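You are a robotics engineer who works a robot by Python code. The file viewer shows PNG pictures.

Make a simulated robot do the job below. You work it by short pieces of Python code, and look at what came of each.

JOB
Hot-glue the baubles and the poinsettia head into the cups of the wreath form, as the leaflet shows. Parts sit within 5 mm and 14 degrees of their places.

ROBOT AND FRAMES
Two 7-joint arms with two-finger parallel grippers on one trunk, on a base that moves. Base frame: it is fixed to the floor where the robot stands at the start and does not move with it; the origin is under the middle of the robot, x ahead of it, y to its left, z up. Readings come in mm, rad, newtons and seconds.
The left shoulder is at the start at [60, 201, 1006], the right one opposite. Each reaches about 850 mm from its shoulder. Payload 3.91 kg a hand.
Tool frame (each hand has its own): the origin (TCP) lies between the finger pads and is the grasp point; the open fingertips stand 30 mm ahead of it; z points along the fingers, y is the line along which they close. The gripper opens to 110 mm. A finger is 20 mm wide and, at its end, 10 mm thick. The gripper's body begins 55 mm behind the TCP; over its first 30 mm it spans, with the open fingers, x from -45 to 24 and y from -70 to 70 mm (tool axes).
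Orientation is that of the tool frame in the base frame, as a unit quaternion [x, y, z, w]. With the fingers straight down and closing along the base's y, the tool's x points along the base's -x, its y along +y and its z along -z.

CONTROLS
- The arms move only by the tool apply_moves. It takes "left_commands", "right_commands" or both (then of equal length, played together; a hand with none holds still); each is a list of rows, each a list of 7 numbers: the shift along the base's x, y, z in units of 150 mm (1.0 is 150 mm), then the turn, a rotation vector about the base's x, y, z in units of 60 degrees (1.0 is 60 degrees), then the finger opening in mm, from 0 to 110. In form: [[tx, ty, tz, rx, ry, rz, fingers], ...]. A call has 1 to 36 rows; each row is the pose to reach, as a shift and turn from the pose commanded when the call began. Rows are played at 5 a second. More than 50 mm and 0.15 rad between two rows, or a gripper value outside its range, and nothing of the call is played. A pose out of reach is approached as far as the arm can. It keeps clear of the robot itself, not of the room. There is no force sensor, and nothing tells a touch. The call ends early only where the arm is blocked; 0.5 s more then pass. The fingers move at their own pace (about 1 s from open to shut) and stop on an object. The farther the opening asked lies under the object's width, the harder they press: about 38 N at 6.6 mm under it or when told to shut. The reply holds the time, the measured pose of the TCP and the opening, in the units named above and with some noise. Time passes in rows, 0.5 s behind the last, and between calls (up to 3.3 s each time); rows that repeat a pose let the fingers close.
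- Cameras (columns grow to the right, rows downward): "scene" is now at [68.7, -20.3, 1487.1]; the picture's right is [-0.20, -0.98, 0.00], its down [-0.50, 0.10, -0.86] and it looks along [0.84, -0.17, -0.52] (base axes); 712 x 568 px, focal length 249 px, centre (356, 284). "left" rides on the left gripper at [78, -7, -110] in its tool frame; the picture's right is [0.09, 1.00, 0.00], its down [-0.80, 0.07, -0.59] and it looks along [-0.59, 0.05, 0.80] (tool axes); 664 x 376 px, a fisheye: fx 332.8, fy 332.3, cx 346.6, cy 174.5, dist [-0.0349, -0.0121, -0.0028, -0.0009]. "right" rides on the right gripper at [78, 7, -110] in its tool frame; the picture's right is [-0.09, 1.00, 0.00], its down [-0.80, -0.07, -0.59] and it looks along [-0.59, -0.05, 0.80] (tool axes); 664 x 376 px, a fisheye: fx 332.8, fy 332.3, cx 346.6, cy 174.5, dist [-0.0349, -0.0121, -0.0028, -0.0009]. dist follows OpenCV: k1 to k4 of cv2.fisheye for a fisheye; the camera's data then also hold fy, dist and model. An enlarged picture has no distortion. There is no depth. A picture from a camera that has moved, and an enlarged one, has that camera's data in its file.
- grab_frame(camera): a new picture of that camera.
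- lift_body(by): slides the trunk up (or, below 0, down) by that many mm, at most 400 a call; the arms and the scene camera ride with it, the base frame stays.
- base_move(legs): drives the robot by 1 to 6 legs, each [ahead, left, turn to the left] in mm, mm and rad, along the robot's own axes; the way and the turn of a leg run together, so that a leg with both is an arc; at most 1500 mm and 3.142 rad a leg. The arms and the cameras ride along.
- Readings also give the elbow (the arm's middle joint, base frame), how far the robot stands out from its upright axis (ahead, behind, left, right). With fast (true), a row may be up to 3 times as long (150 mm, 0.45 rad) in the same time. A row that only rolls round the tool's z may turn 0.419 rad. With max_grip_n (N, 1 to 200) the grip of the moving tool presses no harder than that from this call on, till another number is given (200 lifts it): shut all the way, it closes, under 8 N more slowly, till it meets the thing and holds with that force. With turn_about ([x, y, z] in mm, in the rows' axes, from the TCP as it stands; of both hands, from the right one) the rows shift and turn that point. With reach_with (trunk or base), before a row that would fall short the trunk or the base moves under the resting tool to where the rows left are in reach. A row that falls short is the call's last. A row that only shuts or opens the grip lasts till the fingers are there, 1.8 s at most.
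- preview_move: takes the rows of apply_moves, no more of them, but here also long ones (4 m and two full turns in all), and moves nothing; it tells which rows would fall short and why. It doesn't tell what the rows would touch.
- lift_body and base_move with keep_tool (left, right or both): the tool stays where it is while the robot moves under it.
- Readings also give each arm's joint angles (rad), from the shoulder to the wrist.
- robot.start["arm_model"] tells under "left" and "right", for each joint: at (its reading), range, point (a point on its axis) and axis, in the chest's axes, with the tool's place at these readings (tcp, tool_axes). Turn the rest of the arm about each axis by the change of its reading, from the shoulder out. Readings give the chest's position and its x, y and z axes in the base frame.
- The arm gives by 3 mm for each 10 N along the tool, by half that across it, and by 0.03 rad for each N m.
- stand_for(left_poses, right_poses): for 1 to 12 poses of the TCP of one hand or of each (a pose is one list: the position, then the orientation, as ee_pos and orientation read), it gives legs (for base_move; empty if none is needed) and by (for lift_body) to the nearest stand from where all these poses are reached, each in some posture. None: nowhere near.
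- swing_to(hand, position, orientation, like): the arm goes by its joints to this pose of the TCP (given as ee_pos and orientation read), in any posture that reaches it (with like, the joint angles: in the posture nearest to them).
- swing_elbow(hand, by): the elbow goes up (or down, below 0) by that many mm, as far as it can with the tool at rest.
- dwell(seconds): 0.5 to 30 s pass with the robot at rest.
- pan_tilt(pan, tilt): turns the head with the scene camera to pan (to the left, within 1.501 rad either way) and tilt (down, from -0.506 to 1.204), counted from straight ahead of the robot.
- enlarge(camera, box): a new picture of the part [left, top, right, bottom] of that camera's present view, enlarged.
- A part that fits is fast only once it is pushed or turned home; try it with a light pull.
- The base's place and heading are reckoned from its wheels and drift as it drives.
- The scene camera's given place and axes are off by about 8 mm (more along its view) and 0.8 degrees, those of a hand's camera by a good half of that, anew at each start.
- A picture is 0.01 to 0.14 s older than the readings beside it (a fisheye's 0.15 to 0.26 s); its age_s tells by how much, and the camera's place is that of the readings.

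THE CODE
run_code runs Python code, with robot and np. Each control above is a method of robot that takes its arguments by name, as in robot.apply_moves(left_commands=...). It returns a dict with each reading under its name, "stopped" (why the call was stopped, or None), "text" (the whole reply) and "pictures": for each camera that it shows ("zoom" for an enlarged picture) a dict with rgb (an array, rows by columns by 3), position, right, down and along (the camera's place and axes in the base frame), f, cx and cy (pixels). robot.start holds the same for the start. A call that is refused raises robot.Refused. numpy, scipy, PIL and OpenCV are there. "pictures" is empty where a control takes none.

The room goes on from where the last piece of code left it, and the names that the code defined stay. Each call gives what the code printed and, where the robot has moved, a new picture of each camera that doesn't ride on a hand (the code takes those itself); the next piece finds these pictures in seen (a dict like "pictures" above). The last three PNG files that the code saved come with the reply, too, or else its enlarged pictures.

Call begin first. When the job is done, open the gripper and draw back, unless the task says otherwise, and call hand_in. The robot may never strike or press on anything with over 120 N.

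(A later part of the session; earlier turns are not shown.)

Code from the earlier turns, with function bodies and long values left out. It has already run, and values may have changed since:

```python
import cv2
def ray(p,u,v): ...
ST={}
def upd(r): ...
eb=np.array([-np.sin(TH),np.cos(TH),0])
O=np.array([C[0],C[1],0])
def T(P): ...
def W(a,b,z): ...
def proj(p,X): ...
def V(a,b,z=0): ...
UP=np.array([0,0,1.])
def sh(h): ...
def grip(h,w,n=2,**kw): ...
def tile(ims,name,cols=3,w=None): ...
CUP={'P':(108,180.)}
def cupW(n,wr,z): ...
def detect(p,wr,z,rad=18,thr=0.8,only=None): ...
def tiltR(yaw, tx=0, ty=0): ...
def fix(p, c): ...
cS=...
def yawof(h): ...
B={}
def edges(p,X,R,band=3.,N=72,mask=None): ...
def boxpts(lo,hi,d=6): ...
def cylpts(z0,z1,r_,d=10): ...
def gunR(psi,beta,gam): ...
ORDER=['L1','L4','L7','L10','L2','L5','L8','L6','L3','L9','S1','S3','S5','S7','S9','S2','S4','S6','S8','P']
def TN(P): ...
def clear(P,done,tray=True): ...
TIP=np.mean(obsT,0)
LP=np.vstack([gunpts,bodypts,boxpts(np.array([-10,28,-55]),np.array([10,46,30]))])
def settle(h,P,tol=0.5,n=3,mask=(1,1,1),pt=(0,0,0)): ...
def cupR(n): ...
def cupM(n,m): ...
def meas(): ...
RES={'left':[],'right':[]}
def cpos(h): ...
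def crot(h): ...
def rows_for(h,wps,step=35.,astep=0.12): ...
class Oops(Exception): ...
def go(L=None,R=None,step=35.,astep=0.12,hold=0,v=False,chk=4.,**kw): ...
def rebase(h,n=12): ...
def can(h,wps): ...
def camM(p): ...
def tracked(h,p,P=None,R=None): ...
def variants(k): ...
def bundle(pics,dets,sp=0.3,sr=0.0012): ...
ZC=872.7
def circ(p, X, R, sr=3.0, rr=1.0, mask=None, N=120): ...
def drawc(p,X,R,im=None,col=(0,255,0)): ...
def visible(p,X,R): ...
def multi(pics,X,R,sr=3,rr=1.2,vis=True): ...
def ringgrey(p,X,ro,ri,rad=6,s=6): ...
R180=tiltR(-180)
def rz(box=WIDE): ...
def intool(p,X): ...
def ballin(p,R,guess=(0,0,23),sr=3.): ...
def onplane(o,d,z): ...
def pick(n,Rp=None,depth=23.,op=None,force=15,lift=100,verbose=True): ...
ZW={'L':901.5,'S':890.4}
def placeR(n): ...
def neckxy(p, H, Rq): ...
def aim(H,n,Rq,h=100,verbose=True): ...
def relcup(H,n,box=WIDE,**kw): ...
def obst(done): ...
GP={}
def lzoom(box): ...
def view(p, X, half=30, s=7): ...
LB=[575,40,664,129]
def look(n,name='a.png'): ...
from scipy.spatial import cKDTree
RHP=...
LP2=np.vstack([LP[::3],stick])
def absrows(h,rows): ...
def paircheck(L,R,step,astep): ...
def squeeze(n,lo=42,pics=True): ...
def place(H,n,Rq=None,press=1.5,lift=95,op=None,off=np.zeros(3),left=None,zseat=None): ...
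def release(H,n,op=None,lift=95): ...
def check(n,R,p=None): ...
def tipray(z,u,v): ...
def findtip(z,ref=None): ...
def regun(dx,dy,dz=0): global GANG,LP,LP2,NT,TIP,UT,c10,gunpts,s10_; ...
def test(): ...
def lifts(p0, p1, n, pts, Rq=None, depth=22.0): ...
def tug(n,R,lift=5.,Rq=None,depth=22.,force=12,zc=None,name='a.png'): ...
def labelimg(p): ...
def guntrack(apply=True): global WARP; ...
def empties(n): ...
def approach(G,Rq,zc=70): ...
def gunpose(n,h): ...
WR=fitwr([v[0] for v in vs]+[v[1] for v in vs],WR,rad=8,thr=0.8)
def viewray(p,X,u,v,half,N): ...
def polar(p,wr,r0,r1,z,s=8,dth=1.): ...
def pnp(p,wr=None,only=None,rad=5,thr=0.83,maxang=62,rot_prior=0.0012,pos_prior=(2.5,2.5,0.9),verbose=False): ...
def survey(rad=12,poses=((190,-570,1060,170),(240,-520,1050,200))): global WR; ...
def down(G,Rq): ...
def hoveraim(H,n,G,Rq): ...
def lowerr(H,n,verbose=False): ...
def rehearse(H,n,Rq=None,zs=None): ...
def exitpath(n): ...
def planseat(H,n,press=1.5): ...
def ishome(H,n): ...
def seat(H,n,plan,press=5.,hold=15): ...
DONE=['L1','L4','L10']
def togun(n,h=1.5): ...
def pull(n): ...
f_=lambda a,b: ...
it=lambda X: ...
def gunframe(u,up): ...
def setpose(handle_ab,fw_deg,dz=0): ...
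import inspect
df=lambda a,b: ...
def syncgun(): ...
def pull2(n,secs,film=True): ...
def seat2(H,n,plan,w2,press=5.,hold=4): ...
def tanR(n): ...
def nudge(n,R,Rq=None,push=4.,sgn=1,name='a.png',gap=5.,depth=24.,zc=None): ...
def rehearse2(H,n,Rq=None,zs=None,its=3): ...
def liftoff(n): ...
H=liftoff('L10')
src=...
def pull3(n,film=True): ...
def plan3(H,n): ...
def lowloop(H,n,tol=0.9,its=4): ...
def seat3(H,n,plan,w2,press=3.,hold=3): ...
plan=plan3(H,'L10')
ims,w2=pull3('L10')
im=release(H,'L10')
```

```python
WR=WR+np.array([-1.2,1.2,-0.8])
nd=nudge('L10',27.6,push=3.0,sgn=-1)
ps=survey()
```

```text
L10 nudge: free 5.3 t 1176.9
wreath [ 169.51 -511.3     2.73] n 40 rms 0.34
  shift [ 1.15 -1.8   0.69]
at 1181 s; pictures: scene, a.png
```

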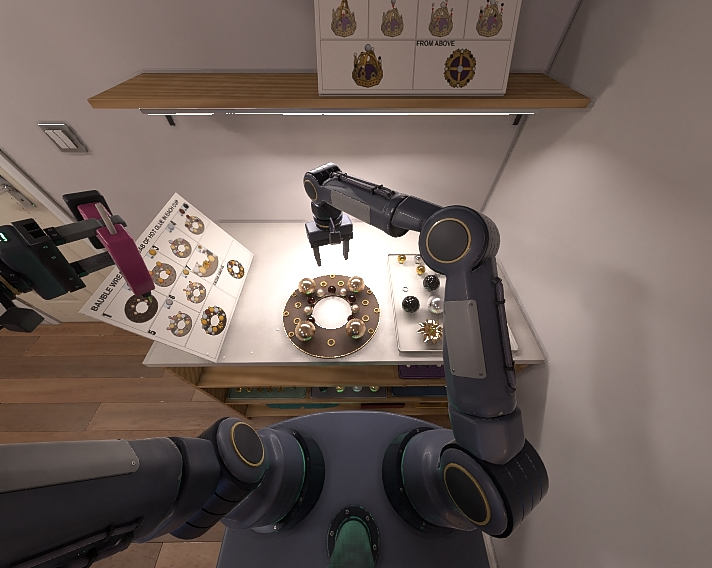

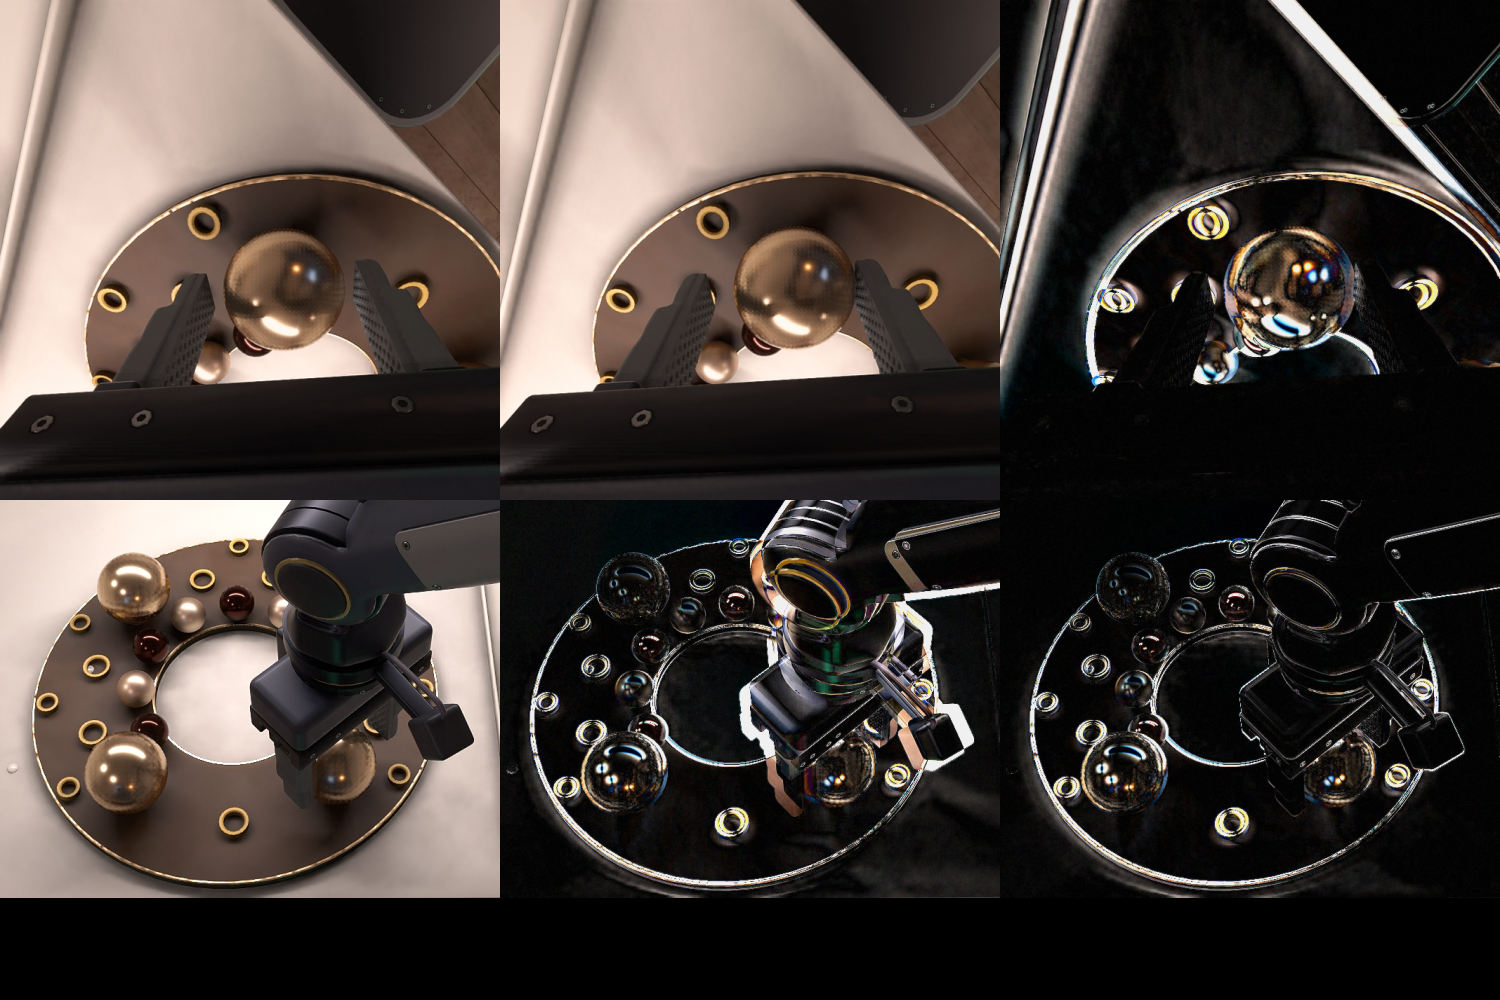

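```python
def standby(H,n,Rq=None,zs=None):
    Rq=placeR(n) if Rq is None else Rq; G=cupW(n,WR,zs or ZW[n[0]])-Rq.apply(H['b'])
    gpts=np.vstack([g_[0]+g_[1].apply(LP2) for g_ in (gunpose(n,0),gunpose(n,40),gunpose(n,85))])
    for side in range(130,450,10):
        SB=G-eb*side+UP*125;c=cKDTree(SB+Rq.apply(RHP)).query(gpts)[0].min()
        if c>75: break
    H.update(Gs=G,Rq=Rq,SB=SB)
    # one dry approach, to check that the camera sees enough there
    go(R=down(G,Rq)[:2]+[(G+UP*24,Rq,None,41),(G+UP*8.5,Rq,None,16)],step=45,hold=1,chk=8)
    e,k_=lowerr(H,n);print('  dry approach',None if e is None else e.round(1),k_,'side',side)
    assert k_ and np.hypot(e[0],e[1])<6
    H['Gs']=G-V(e[0],e[1])*0.5
    go(R=[(G+UP*30,Rq,None,20),(G+UP*125,Rq,None,45),(SB,Rq,None,45)],chk=9)
go(R=[(W(120,-500,1040),tiltR(180))],chk=8)
H=liftoff('L1');standby(H,'L1')
syncgun();togun('L1',3);ims,ps=look('L1');r_=guntrack()
d=detect(ps[1],WR,ZC,rad=6,thr=0.5,only=['L1']);print(d)
```

```text
tmp hover [  80.9 -444.2  902. ] moved [-1.7 -0.2] R 27.8 score 0.78
  at grasp [ 0.9   1.77 20.26] [-0.09  1.7  22.  ] 0.74
  at grasp [ 1.05  0.99 20.31] [ 0.09  0.91 22.  ] 0.73
  at grasp [-0.18 -0.96 20.66] [-0.95 -1.04 22.  ] 0.74
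  closed 54.7 [-0.53  0.01 20.52] lifted [-0.43 -0.08 20.57] 0.78
  dry approach [ -0.3  -1.1 877.2] 1 side 220
  gun tip [ 62.8 112.1   6.2] turn 2.0 cc 0.874 was [ 60.6 112.9   6.2]
  gun tip [ 63.3 112.1   6.2] turn 2.5 cc 0.912 was [ 62.8 112.1   6.2]
{'L1': (array([271.85330798, 332.15578616]), 0.8750903606414795, array([ 712.10522744, -226.95114265,  872.7       ]))}
at 1202 s; pictures: scene, a.png
```

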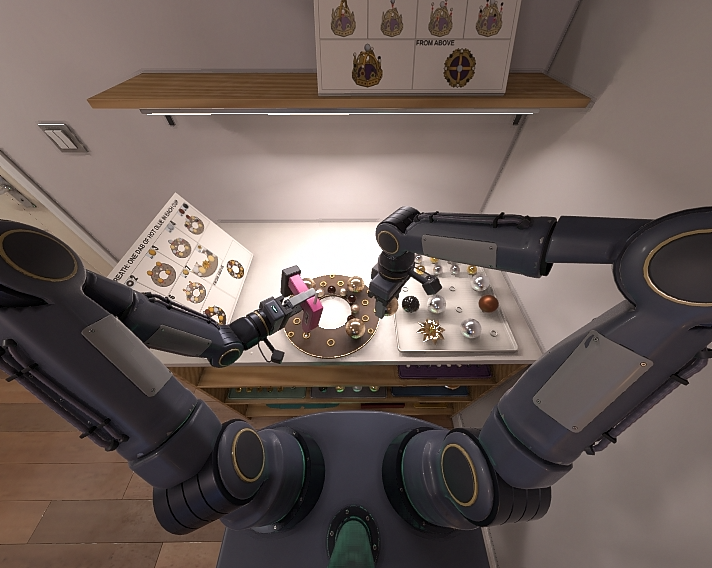

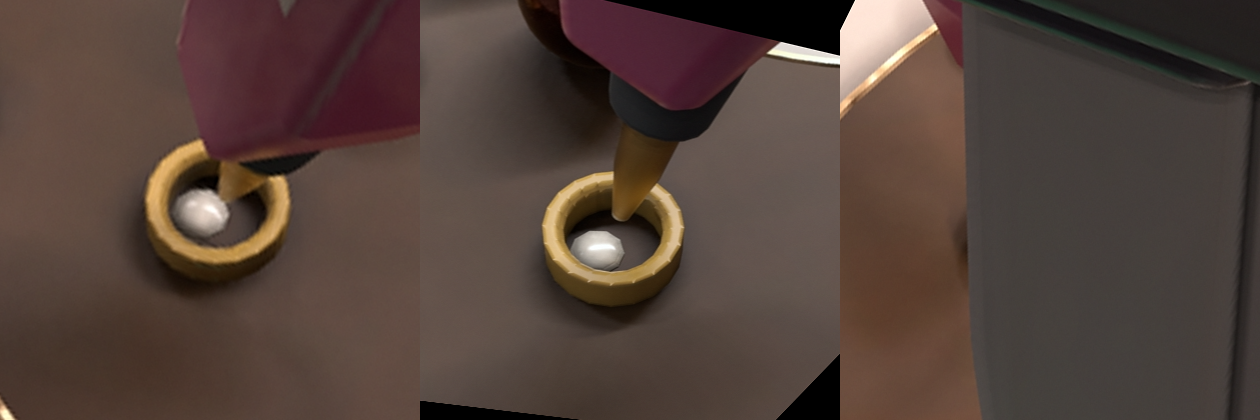

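```python
def finish(H,n,name='a.png',**kw):
    plan=plan3(H,n)
    ims,w2=pull3(n)
    seat3(H,n,plan,w2,**kw)
    im=release(H,n);TG[n]=ST['time_s'];r_=guntrack()
    tile(ims+[cv2.resize(im,(420,420))],name,3)
TG={'L10':1127}
finish(H,'L1')
go(R=[(cpos('right')+UP*20,None),(W(170,-470,1040),tiltR(180))],chk=8)
H=liftoff('L4');standby(H,'L4')
syncgun();togun('L4',3);ims,ps=look('L4','b.png');r_=guntrack()
```

```text
pull: t0 1201.6 squeezed 53.5 asked 56.7 now 57.7 t 1203.9
   low t 1208.0 [  1.8   0.6 878.5] 1
   low t 1208.5 [  1.1   0.5 878.6] 1
   low t 1209.0 [ -0.7   0.  878.4] 1
  seat t 1209.8 lag 3.2 slip [-0.1  0.  -0.1] cam [ -1.1  -0.7 901.6] 1 HOME
  press lag 4.7 left grip 56.9
  released, moved [-0.5 -0.6 -1.8]
  check L1 off [-1.2 -0.5  1.7] on plane [-0.8 -0.1] cups 9 score 0.77
  gun tip [ 63.  112.3   6.2] turn 2.3 cc 0.848 was [ 62.8 112.1   6.2]
tmp hover [ 241.5 -429.   902. ] moved [ 0.2 -0.9] R 27.3 score 0.78
  at grasp [ 0.36 -0.98 22.74] [ 0.77 -0.93 22.  ] 0.73
  at grasp [ 0.38 -0.06 21.04] [-0.16 -0.12 22.  ] 0.73
  closed 54.6 [ 0.6  -0.3  22.62] lifted [ 0.95 -0.01 21.65] 0.78
  dry approach [  0.6  -1.5 880.1] 2 side 210
  gun tip [ 63.  112.2   6.2] turn 2.3 cc 0.849 was [ 62.8 112.1   6.2]
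Traceback (most recent call last):
  File "code157", line 11, in <module>
    syncgun();togun('L4',3);ims,ps=look('L4','b.png');r_=guntrack()
    ~~~~~~~^^
  File "code137", line 3, in syncgun
    assert cc>0.85
           ^^^^^^^
AssertionError
at 1230 s; pictures: scene, a.png
```

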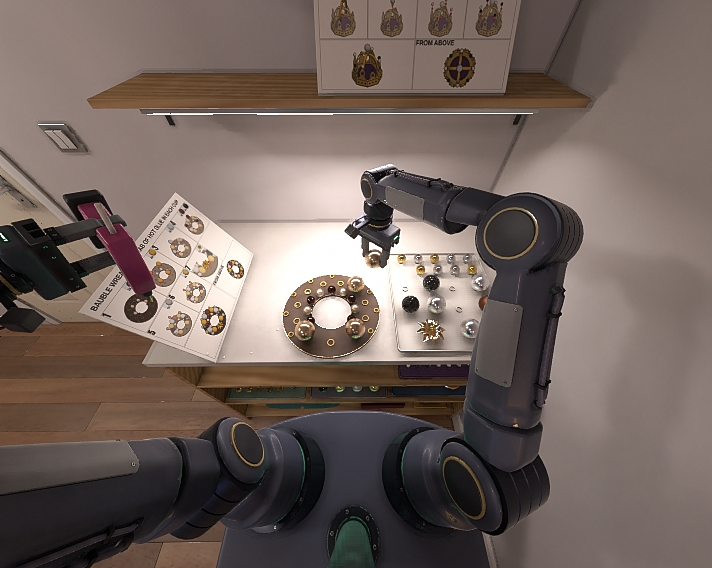

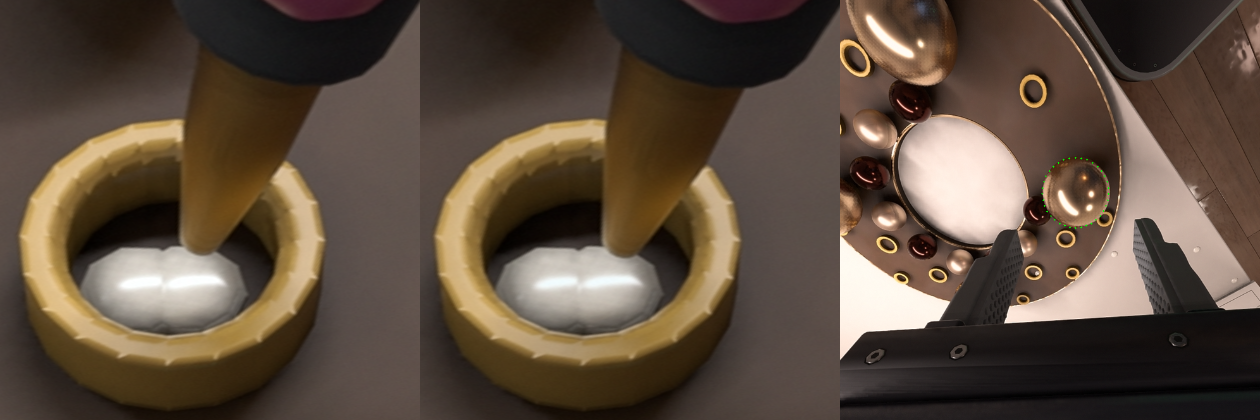

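```python
def syncgun():
    new,ang,cc,im=guntrack()
    assert cc>0.78 and np.linalg.norm(new-TIP)<8
    regun(*(new-TIP)); return new,ang
syncgun();togun('L4',3);ims,ps=look('L4','b.png');r_=guntrack()
```

```text
gun tip [ 63.  112.2   6.2] turn 2.3 cc 0.85 was [ 62.8 112.1   6.2]
  gun tip [ 63.2 112.3   6.2] turn 2.6 cc 0.893 was [ 63.  112.2   6.2]
at 1236 s; pictures: scene, b.png
```

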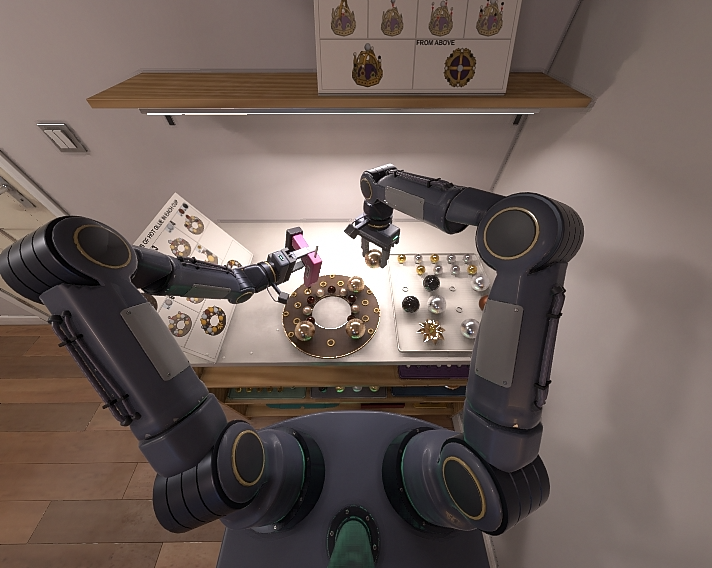

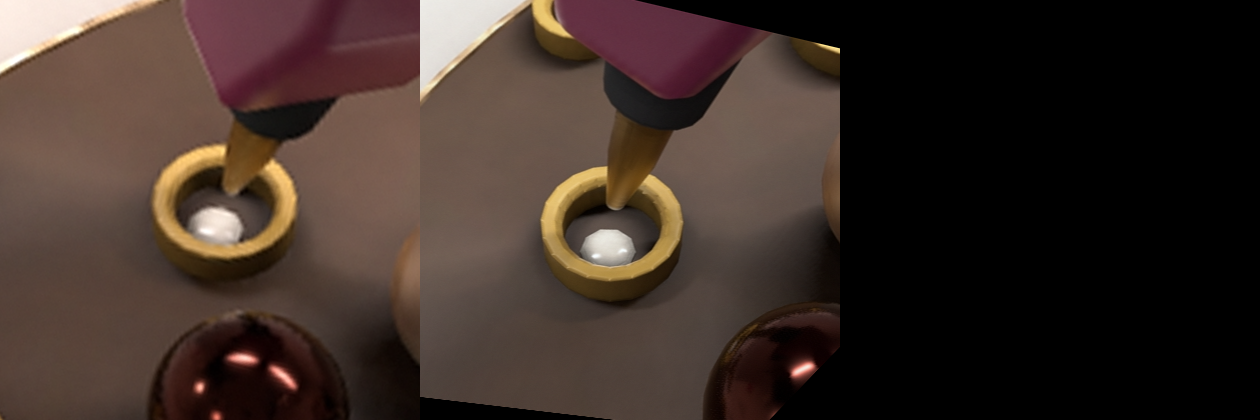

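```python
finish(H,'L4')
go(R=[(cpos('right')+UP*20,None),(W(230,-520,1040),tiltR(180))],chk=8)
H=liftoff('L7');standby(H,'L7')
syncgun();togun('L7',3);ims,ps=look('L7','b.png');r_=guntrack()
```

```text
pull: t0 1236.4 squeezed 53.5 asked 56.7 now 57.8 t 1238.2
   low t 1241.7 [ -0.4  -0.2 877.2] 3
  seat t 1242.5 lag 2.5 slip [-0.4 -0.3  0.9] cam [ -0.2  -0.  902.2] 2 HOME
  press lag 4.0 left grip 57.0
  released, moved [ 0.1  0.3 -1.4]
  check L4 off [0.  0.5 1.2] on plane [0.3 0.3] cups 11 score 0.78
  gun tip [ 63.9 111.5   6.2] turn 2.4 cc 0.839 was [ 63.  112.2   6.2]
tmp hover [ 248.3 -586.9  902. ] moved [-0.6  0.5] R 27.8 score 0.75
  at grasp [ 0.64  1.51 21.26] [ 0.22  1.47 22.  ] 0.71
  at grasp [ 0.47  0.89 20.84] [-0.19  0.84 22.  ] 0.73
  at grasp [-0.26 -0.52 21.23] [-0.7  -0.57 22.  ] 0.71
  closed 54.5 [ 0.89 -0.01 20.75] lifted [ 0.63  0.01 21.19] 0.75
  dry approach [  0.3  -0.6 876.8] 2 side 220
  gun tip [ 64.  111.5   6.2] turn 2.4 cc 0.839 was [ 63.  112.2   6.2]
  gun tip [ 62.9 112.    6.2] turn 2.1 cc 0.89 was [ 64.  111.5   6.2]
at 1270 s; pictures: scene, a.png, b.png
```

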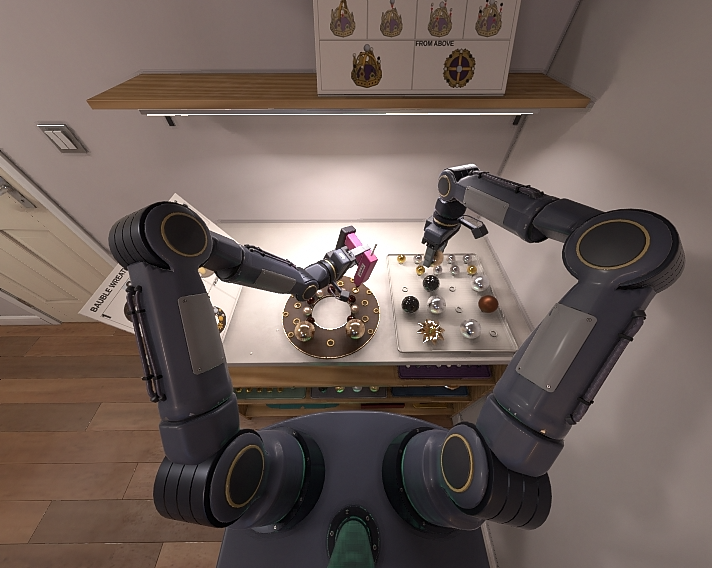

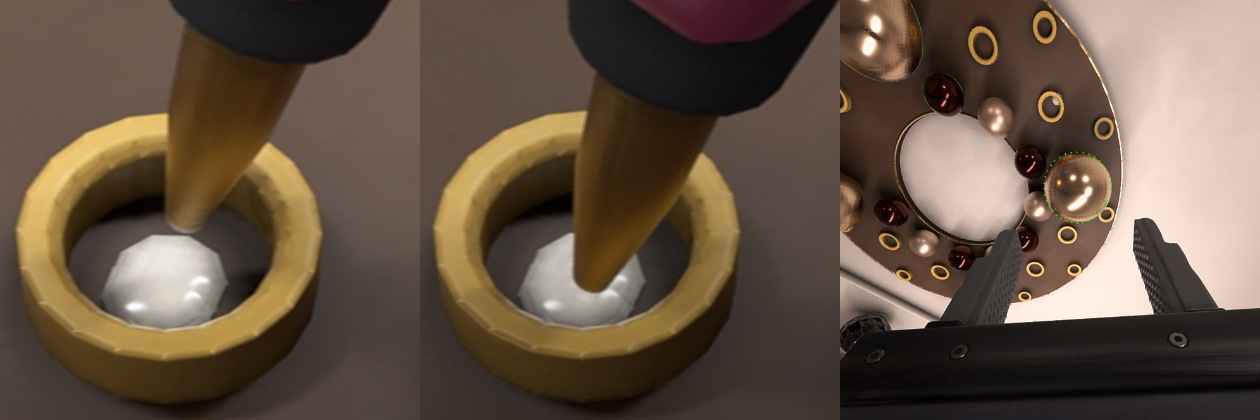

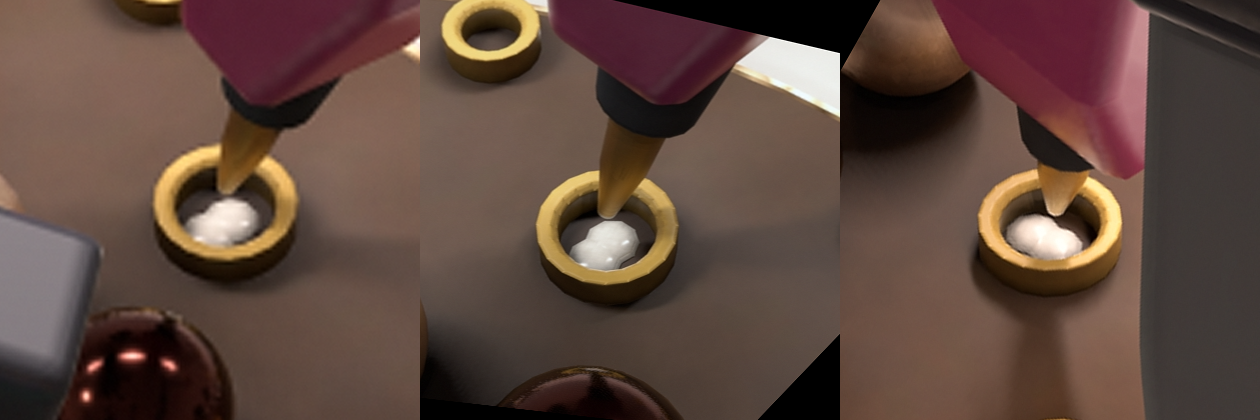

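```python
finish(H,'L7')
def shiftof(s0,s1,pts,half=11,s=8):
    # how far given points of the form moved between two scene pictures, against the tray's edge
    out=[]
    q0=fix(s0,cS)
    for X in pts:
        u,v=proj(q0,X);u,v=int(u),int(v);r_=22
        a=cv2.cvtColor(s0['rgb'],cv2.COLOR_RGB2GRAY).astype(np.float32);b=cv2.cvtColor(s1['rgb'],cv2.COLOR_RGB2GRAY).astype(np.float32)
        if u<r_+10 or v<r_+10 or u>a.shape[1]-r_-11 or v>a.shape[0]-r_-11: out.append(None);continue
        m=cv2.matchTemplate(b[v-r_-10:v+r_+11,u-r_-10:u+r_+11],a[v-r_:v+r_+1,u-r_:u+r_+1],cv2.TM_CCOEFF_NORMED)
        m=cv2.resize(m,None,fx=8,fy=8,interpolation=cv2.INTER_CUBIC);_,mx,_,l=cv2.minMaxLoc(m)
        d=(np.array(l)+0.5)/8-0.5-10
        Y=onplane(*ray(q0,u+d[0],v+d[1]),X[2])-onplane(*ray(q0,u,v),X[2])
        out.append((round(float(np.linalg.norm(Y)),1),round(mx,2)))
    return out
def bondtest(n,R,name=None,back=True,**kw):
    cs=[c_ for c_ in CUP if c_ not in DONE]
    res=[]
    for sg in ((1,-1) if back else (1,)):
        s0,s1_,s2=nudge(n,R,sgn=sg,name=name or 'c.png',push=3.,**kw)
        sh_=shiftof(s0,s2,[cupW(c_,WR,ZC) for c_ in cs])
        v=[x[0] for x in sh_ if x and x[1]>0.93];res.append((round(float(np.median(v)),1),max(v),len(v)))
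    print('  BOND TEST',n,'form moved (median,max,n)',res);return res
go(R=[(cpos('right')+UP*20,None),(W(170,-500,1040),tiltR(180))],chk=8)
bondtest('L1',27.6)
go(R=[(cpos('right')+UP*10,None),(W(170,-470,1040),tiltR(180))],chk=8)
bondtest('L4',27.6,'b.png')
```

```text
pull: t0 1270.3 squeezed 53.1 asked 56.3 now 57.7 t 1272.0
   low t 1275.6 [  0.6  -1.3 878.5] 2
   low t 1276.3 [  0.6  -0.7 878.1] 2
   low t 1277.0 [ -0.3   0.9 877.7] 2
   low t 1277.6 [ -0.4   0.9 878.2] 2
  seat t 1278.5 lag 1.3 slip [ 0.1  0.1 -0.2] cam [ -0.2   0.8 901.7] 2 HOME
  press lag 2.8 left grip 56.7
  released, moved [-0.2 -0.4 -1. ]
  check L7 off [ 1.7  1.7 -1.8] on plane [1.3 1.3] cups 6 score 0.77
  gun tip [ 61.9 112.4   6.2] turn 1.6 cc 0.819 was [ 64.  111.5   6.2]
L1 nudge: free 6.4 t 1296.2
L1 nudge: free 3.5 t 1303.3
  BOND TEST L1 form moved (median,max,n) [(1.5, 5.0, 13), (1.7, 5.2, 13)]
L4 nudge: free 6.6 t 1314.5
L4 nudge: free 3.6 t 1321.9
  BOND TEST L4 form moved (median,max,n) [(2.4, 3.2, 15), (2.6, 4.1, 14)]
at 1322 s; pictures: scene, a.png, c.png, b.png
```

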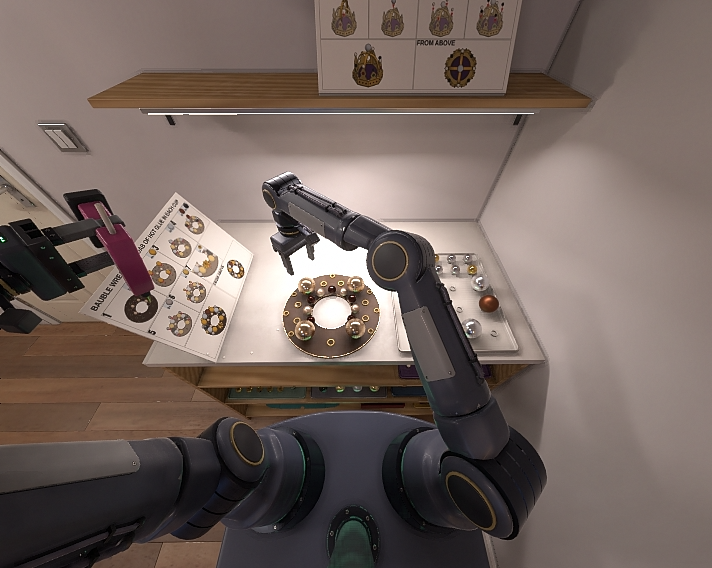

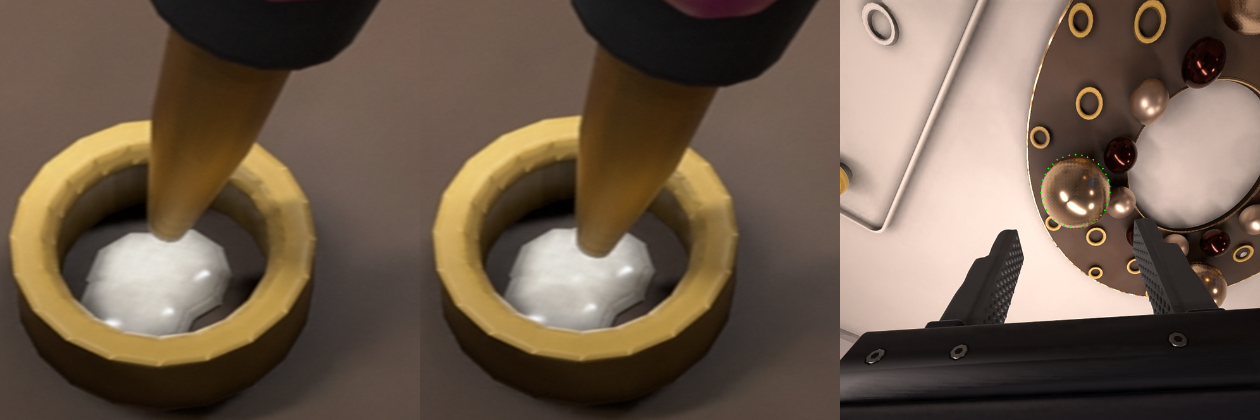

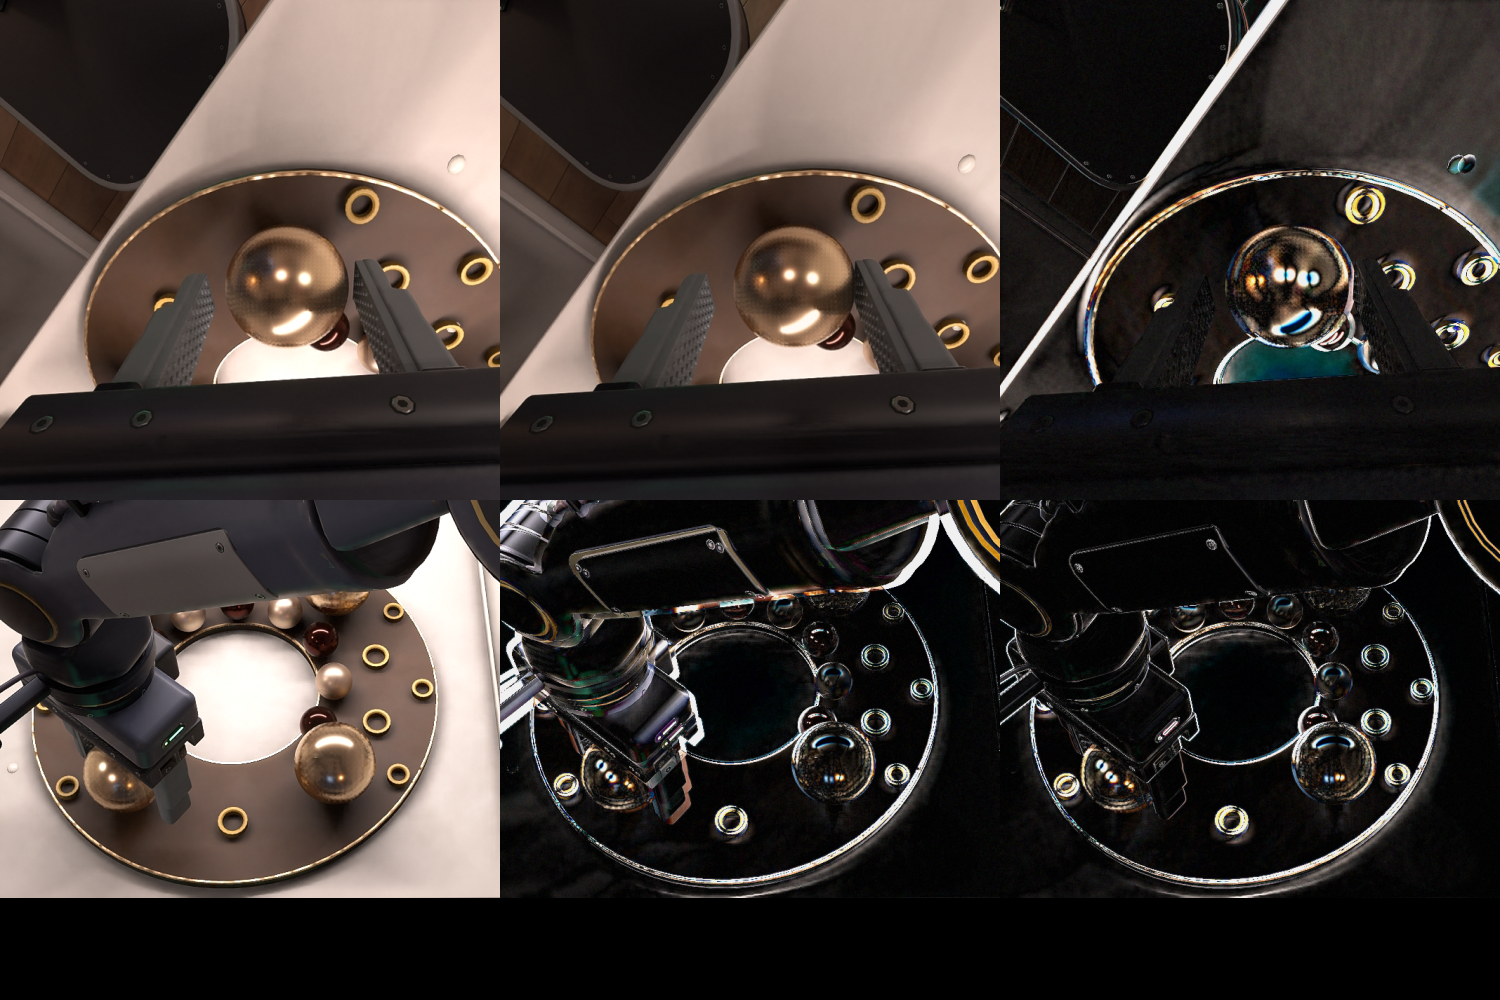

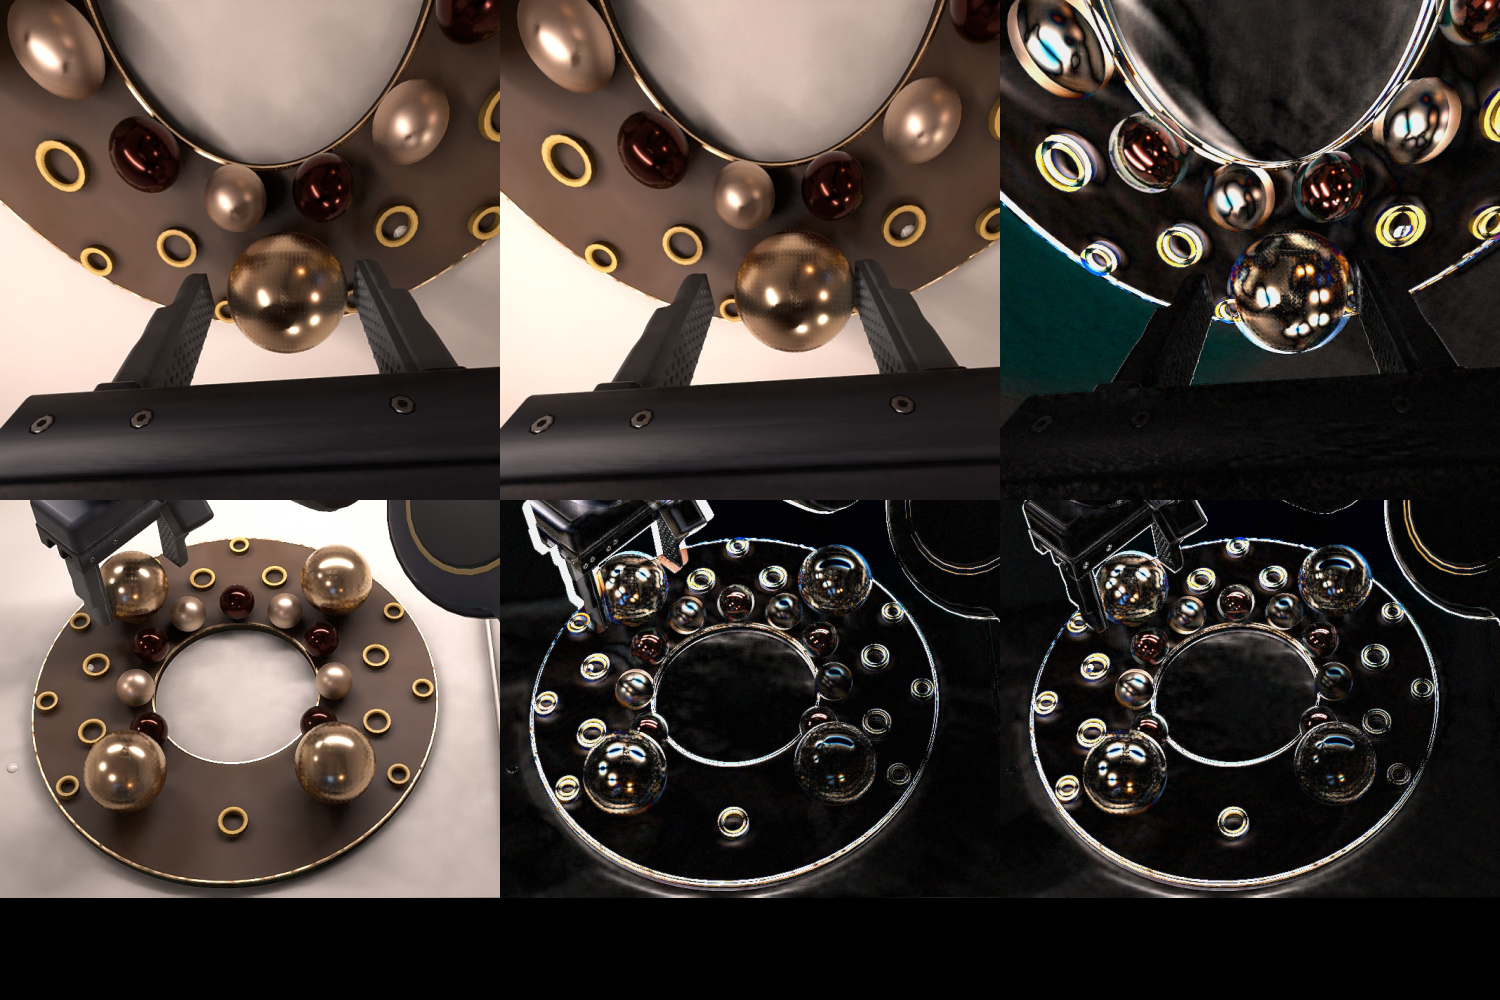

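```python
go(R=[(cpos('right')+UP*10,None),(W(230,-520,1040),tiltR(180))],chk=8)
bondtest('L7',27.6,'b.png')
ps=survey()
for k,v in B.items(): print(k,T(v[0]).round(1),round(v[1],1))
print(ORDER);print({k:np.round(v,1).tolist() for k,v in CUP.items()})
OFF={}
def measure(n,R,ps,z=None):
    obs=[]
    for p in ps:
        q,k_=pnp(p,only=[c_ for c_ in CUP if c_ not in DONE]);X=cupW(n,WR,z or ZW[n[0]])
        u,v=proj(q,X)
        if not(40<u<q['rgb'].shape[1]-40 and 40<v<q['rgb'].shape[0]-40): continue
        d,R2,sc,D=circ(q,X,R,sr=4,rr=1.);obs.append((T(O+onplane(q['position'],d,X[2])-X)[:2].round(1).tolist(),round(sc,2),round(R2,1)))
    print(n,obs)
for n in DONE: measure(n,27.6,ps)
```

```text
L7 nudge: free 6.5 t 1333.6
L7 nudge: free 3.4 t 1340.5
  BOND TEST L7 form moved (median,max,n) [(1.5, 2.0, 15), (2.6, 3.3, 16)]
wreath [ 169.26 -511.3     2.02] n 40 rms 0.58
  shift [-0.25 -0.01 -0.71]
k1 [ 259.1 -833.9  897.2] 27.0
s1 [ 260.2 -993.   897.6] 27.6
k2 [ 174.2 -754.8  897.2] 27.0
s2 [ 174.7 -834.3  897.6] 27.6
c1 [ 175.6 -993.4  897.6] 27.6
s3 [  90.7 -914.5  897.6] 27.6
y1 [ 381.5 -752.9  886.5] 15.6
w1 [ 381.9 -812.2  886.5] 15.6
y2 [ 382.2 -871.6  886.5] 15.6
w2 [ 382.6 -931.   886.5] 15.6
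w3 [ 383.1 -990.4  886.5] 15.6
y3 [ 325.9 -812.7  886.5] 15.6
w4 [ 326.3 -872.   886.5] 15.6
w5 [ 326.7 -931.5  886.5] 15.6
y4 [ 326.9 -990.8  886.5] 15.6
['L1', 'L4', 'L7', 'L10', 'L2', 'L5', 'L8', 'L6', 'L3', 'L9', 'S1', 'S3', 'S5', 'S7', 'S9', 'S2', 'S4', 'S6', 'S8', 'P']
{'P': [109.9, 180.0], 'L1': [109.9, 139.5], 'L2': [109.9, 108.5], 'L3': [109.9, 77.5], 'L4': [109.9, 46.5], 'L5': [109.9, 15.5], 'L6': [109.9, -15.5], 'L7': [109.9, -46.5], 'L8': [109.9, -77.5], 'L9': [109.9, -108.5], 'L10': [109.9, -139.5], 'S1': [140.8, 124.0], 'S2': [140.8, 93.0], 'S3': [140.8, 62.0], 'S4': [140.8, 31.0], 'S5': [140.8, 0.0], 'S6': [140.8, -31.0], 'S7': [140.8, -62.0], 'S8': [140.8, -93.0], 'S9': [140.8, -124.0]}
L10 [([-1.0, -0.0], np.float64(0.59), np.float64(27.4)), ([-1.5, -0.3], np.float64(0.8), np.float64(27.1))]
L1 [([-1.4, 1.3], np.float64(0.81), np.float64(26.3)), ([-1.6, 1.0], np.float64(0.79), np.float64(26.7))]
L4 [([0.8, 0.9], np.float64(0.68), np.float64(26.6)), ([0.7, 1.5], np.float64(0.82), np.float64(26.3)), ([0.5, 1.3], np.float64(0.64), np.float64(26.8)), ([3.0, -0.0], np.float64(0.71), np.float64(26.9))]
L7 [([1.9, 0.1], np.float64(0.74), np.float64(26.6)), ([2.2, -0.0], np.float64(0.79), np.float64(26.3)), ([1.0, 0.7], np.float64(0.77), np.float64(27.2)), ([1.4, 0.0], np.float64(0.8), np.float64(26.7))]
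at 1344 s; pictures: scene, b.png
```

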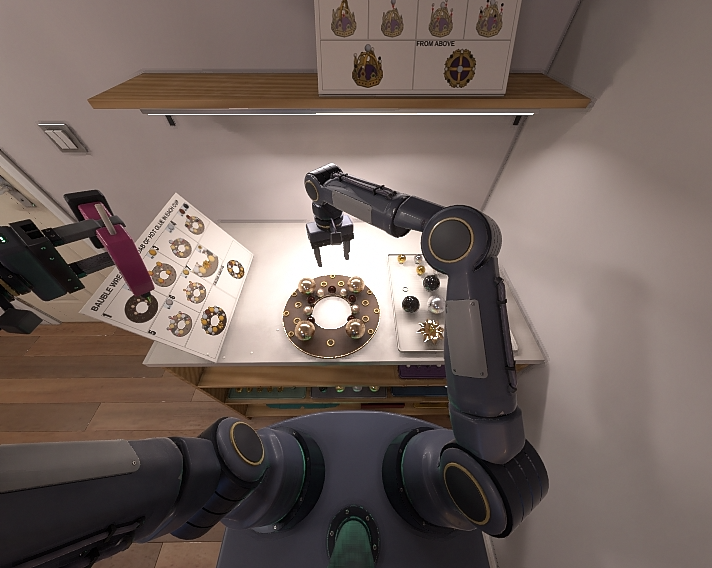

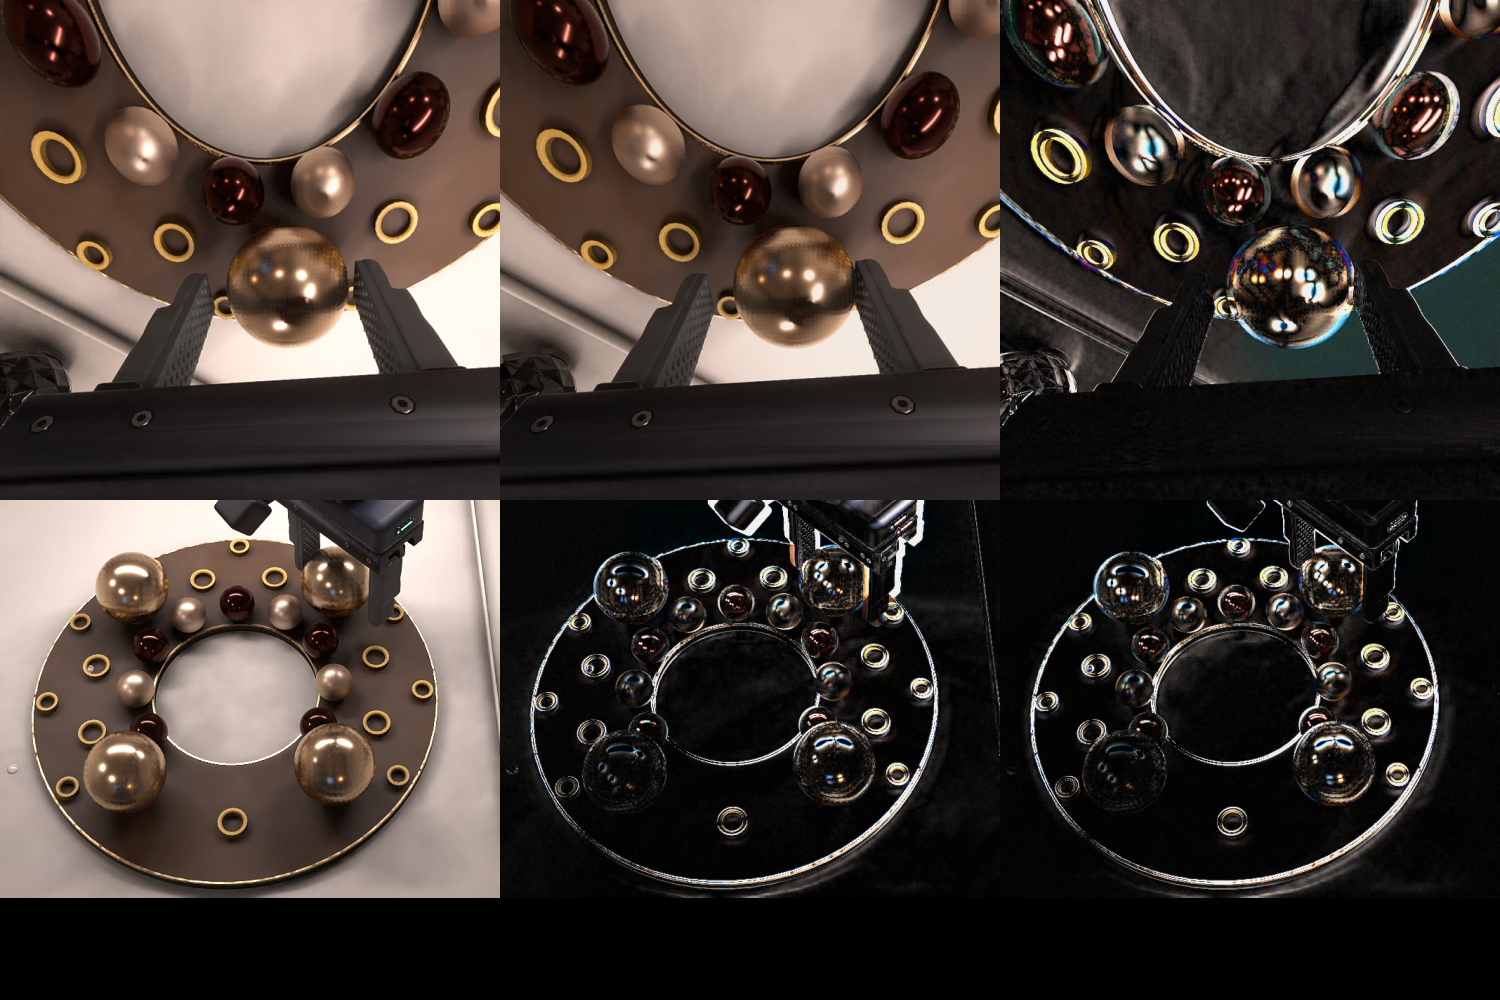

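```python
def gunclear(n,done=None,gp=None):
    done=DONE if done is None else done
    old=GP[n]
    if gp is not None: GP[n]=gp
    ws=[gunpose(n,h) for h in (0,14,25,50)]+[w_[:2] for w_ in exitpath(n)[:3]];GP[n]=old
    cs=[clear(w_[0]+w_[1].apply(LP),done) for w_ in ws]
    return round(min(c[0] for c in cs),1),round(min(c[1] for c in cs),1)
for i,n in enumerate(ORDER[4:]): print(n,GP[n],gunclear(n,ORDER[:4+i]))
def start(nm,n,**kw):
    go(R=[(np.r_[cpos('right')[:2],max(1030,cpos('right')[2])],None),(np.r_[B[nm][0][:2],1030.],kw.get('Rp',R180))],chk=9)
    H=pick(nm,**kw);B.pop(nm)
    go(R=[(np.r_[cpos('right')[:2],1045.],None)],chk=9)
    standby(H,n)
    syncgun();c=gunclear(n);print('  gun clearance',c);assert c[0]>3.5 and c[1]>5
    togun(n,3);ims,ps=look(n,None);tile(ims+[cv2.resize(H['ims'][-1],(420,420))],'b.png',4);return H
H=start('s3','L2')
```

```text
L2 (45, 12, 10) (np.float64(10.9), np.float64(73.4))
L5 (45, 12, 16) (np.float64(11.9), np.float64(143.1))
L8 (45, 12, 10) (np.float64(24.7), np.float64(256.0))
L6 (45, 18, 4) (np.float64(12.2), np.float64(197.8))
L3 (45, 12, 16) (np.float64(11.6), np.float64(77.7))
L9 (45, 12, 10) (np.float64(14.2), np.float64(255.1))
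S1 (35, -4, -2) (np.float64(4.8), np.float64(38.1))
S3 (35, 12, -2) (np.float64(-4.3), np.float64(52.4))
S5 (35, 18, -2) (np.float64(9.0), np.float64(178.1))
S7 (45, 18, 10) (np.float64(12.8), np.float64(291.1))
S9 (45, 12, 16) (np.float64(12.4), np.float64(276.1))
S2 (35, 12, 10) (np.float64(-3.0), np.float64(63.1))
S4 (35, 12, -2) (np.float64(5.2), np.float64(95.9))
S6 (45, 18, -2) (np.float64(10.3), np.float64(223.9))
S8 (45, 12, 10) (np.float64(12.1), np.float64(285.9))
P (45, 12, 10) (np.float64(19.7), np.float64(166.5))
s3 hover [  90.3 -916.1  897.6] moved [-0.5 -1.6] R 27.75 score 0.68
  at grasp [ 0.33  0.28 23.5 ] [ 0.61  0.31 23.  ] 0.68
Traceback (most recent call last):
  File "code162", line 16, in <module>
    H=start('s3','L2')
  File "code162", line 11, in start
    H=pick(nm,**kw);B.pop(nm)
  File "code70", line 24, in pick
    go(R=[(Gc+UP*10,Rp,None,5),(Gc+UP*lift,Rp,None,30)],hold=2)
    ~~^^^^^^^^^^^^^^^^^^^^^^^^^^^^^^^^^^^^^^^^^^^^^^^^^^^^^^^^^
  File "code64", line 30, in go
    if bad: raise Oops(str(bad))
            ^^^^^^^^^^^^^^^^^^^^
Oops: ('right', array([ 3.5  , -0.807, -2.   ,  0.003, -0.003, -0.   ]), None, '')
at 1354 s; pictures: scene, 1610_zoom.png, 1612_zoom.png, 1614_zoom.png
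```

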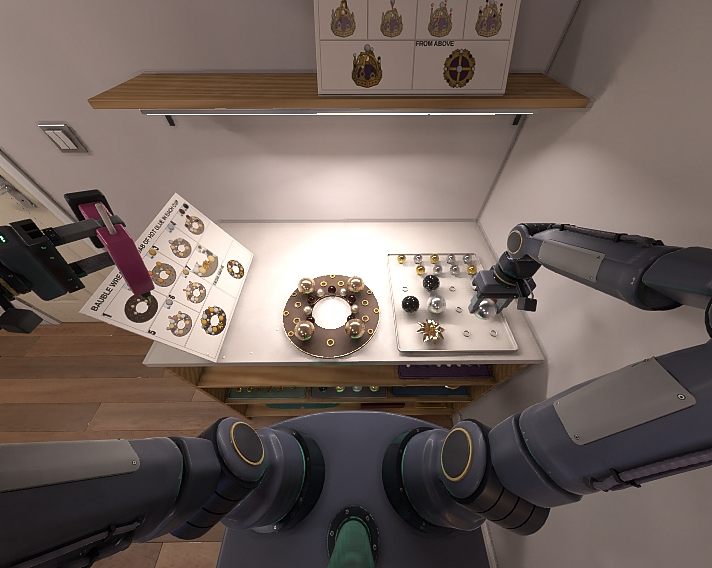

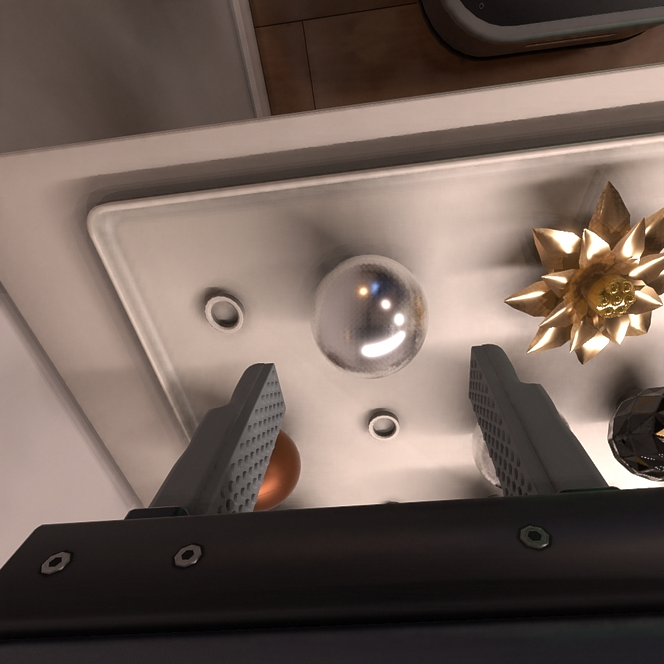

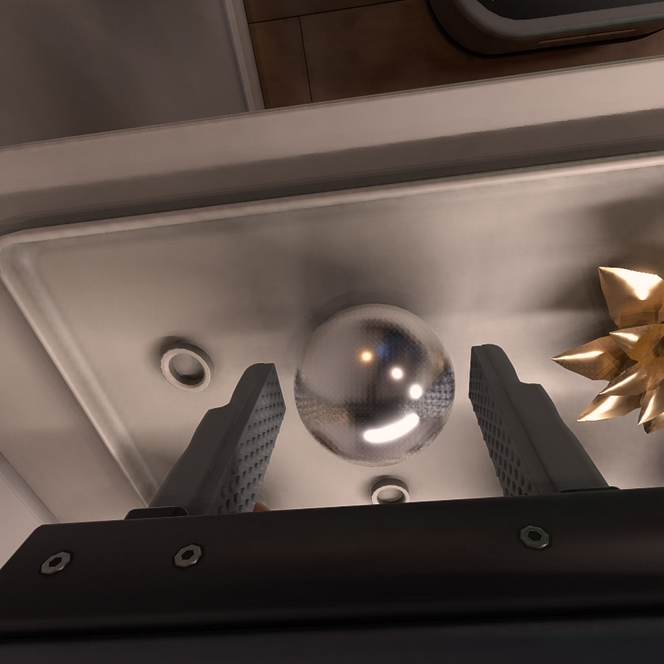

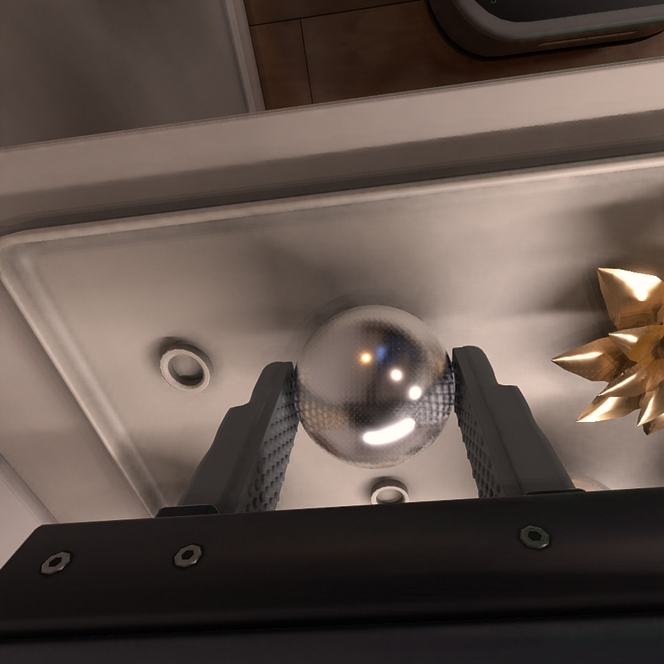

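```python
d_=list(go.__defaults__);print(d_);d_[-1]=6.;go.__defaults__=tuple(d_)
sh('right')
p=rz();b,sc=ballin(p,27.6,(0,0,23),sr=2.5);print(b,sc)
H=dict(n='s3',b=b,R=27.6,Rp=R180,ims=[drawc(p,p['P']+p['R'].apply(b),27.6)]);B.pop('s3')
def start2(H,n):
    go(R=[(np.r_[cpos('right')[:2],1045.],None)],chk=9)
    standby(H,n)
    syncgun();c=gunclear(n);print('  gun clearance',c);assert c[0]>3.5 and c[1]>5
    togun(n,3);ims,ps=look(n,None);tile(ims+[cv2.resize(H['ims'][-1],(420,420))],'b.png',4);return H
start2(H,'L2');
```

```text
[None, None, 35.0, 0.12, 0, False, 4.0]
right t 1354.1 T [  92.5 -919.  1018.6] grip 54.6 elbowT [-181. -922. 1384.] j [0.365, 0.204, 0.166, 1.866, -0.436, 1.037, 0.014]
[ 0.3003245  -0.02120789 22.5749823 ] 0.7256034861717595
  dry approach [  0.8  -0.3 878.9] 1 side 230
  gun tip [ 61.9 112.4   6.2] turn 1.6 cc 0.821 was [ 64.  111.5   6.2]
  gun clearance (np.float64(10.9), np.float64(73.6))
at 1368 s; pictures: scene, b.png
```

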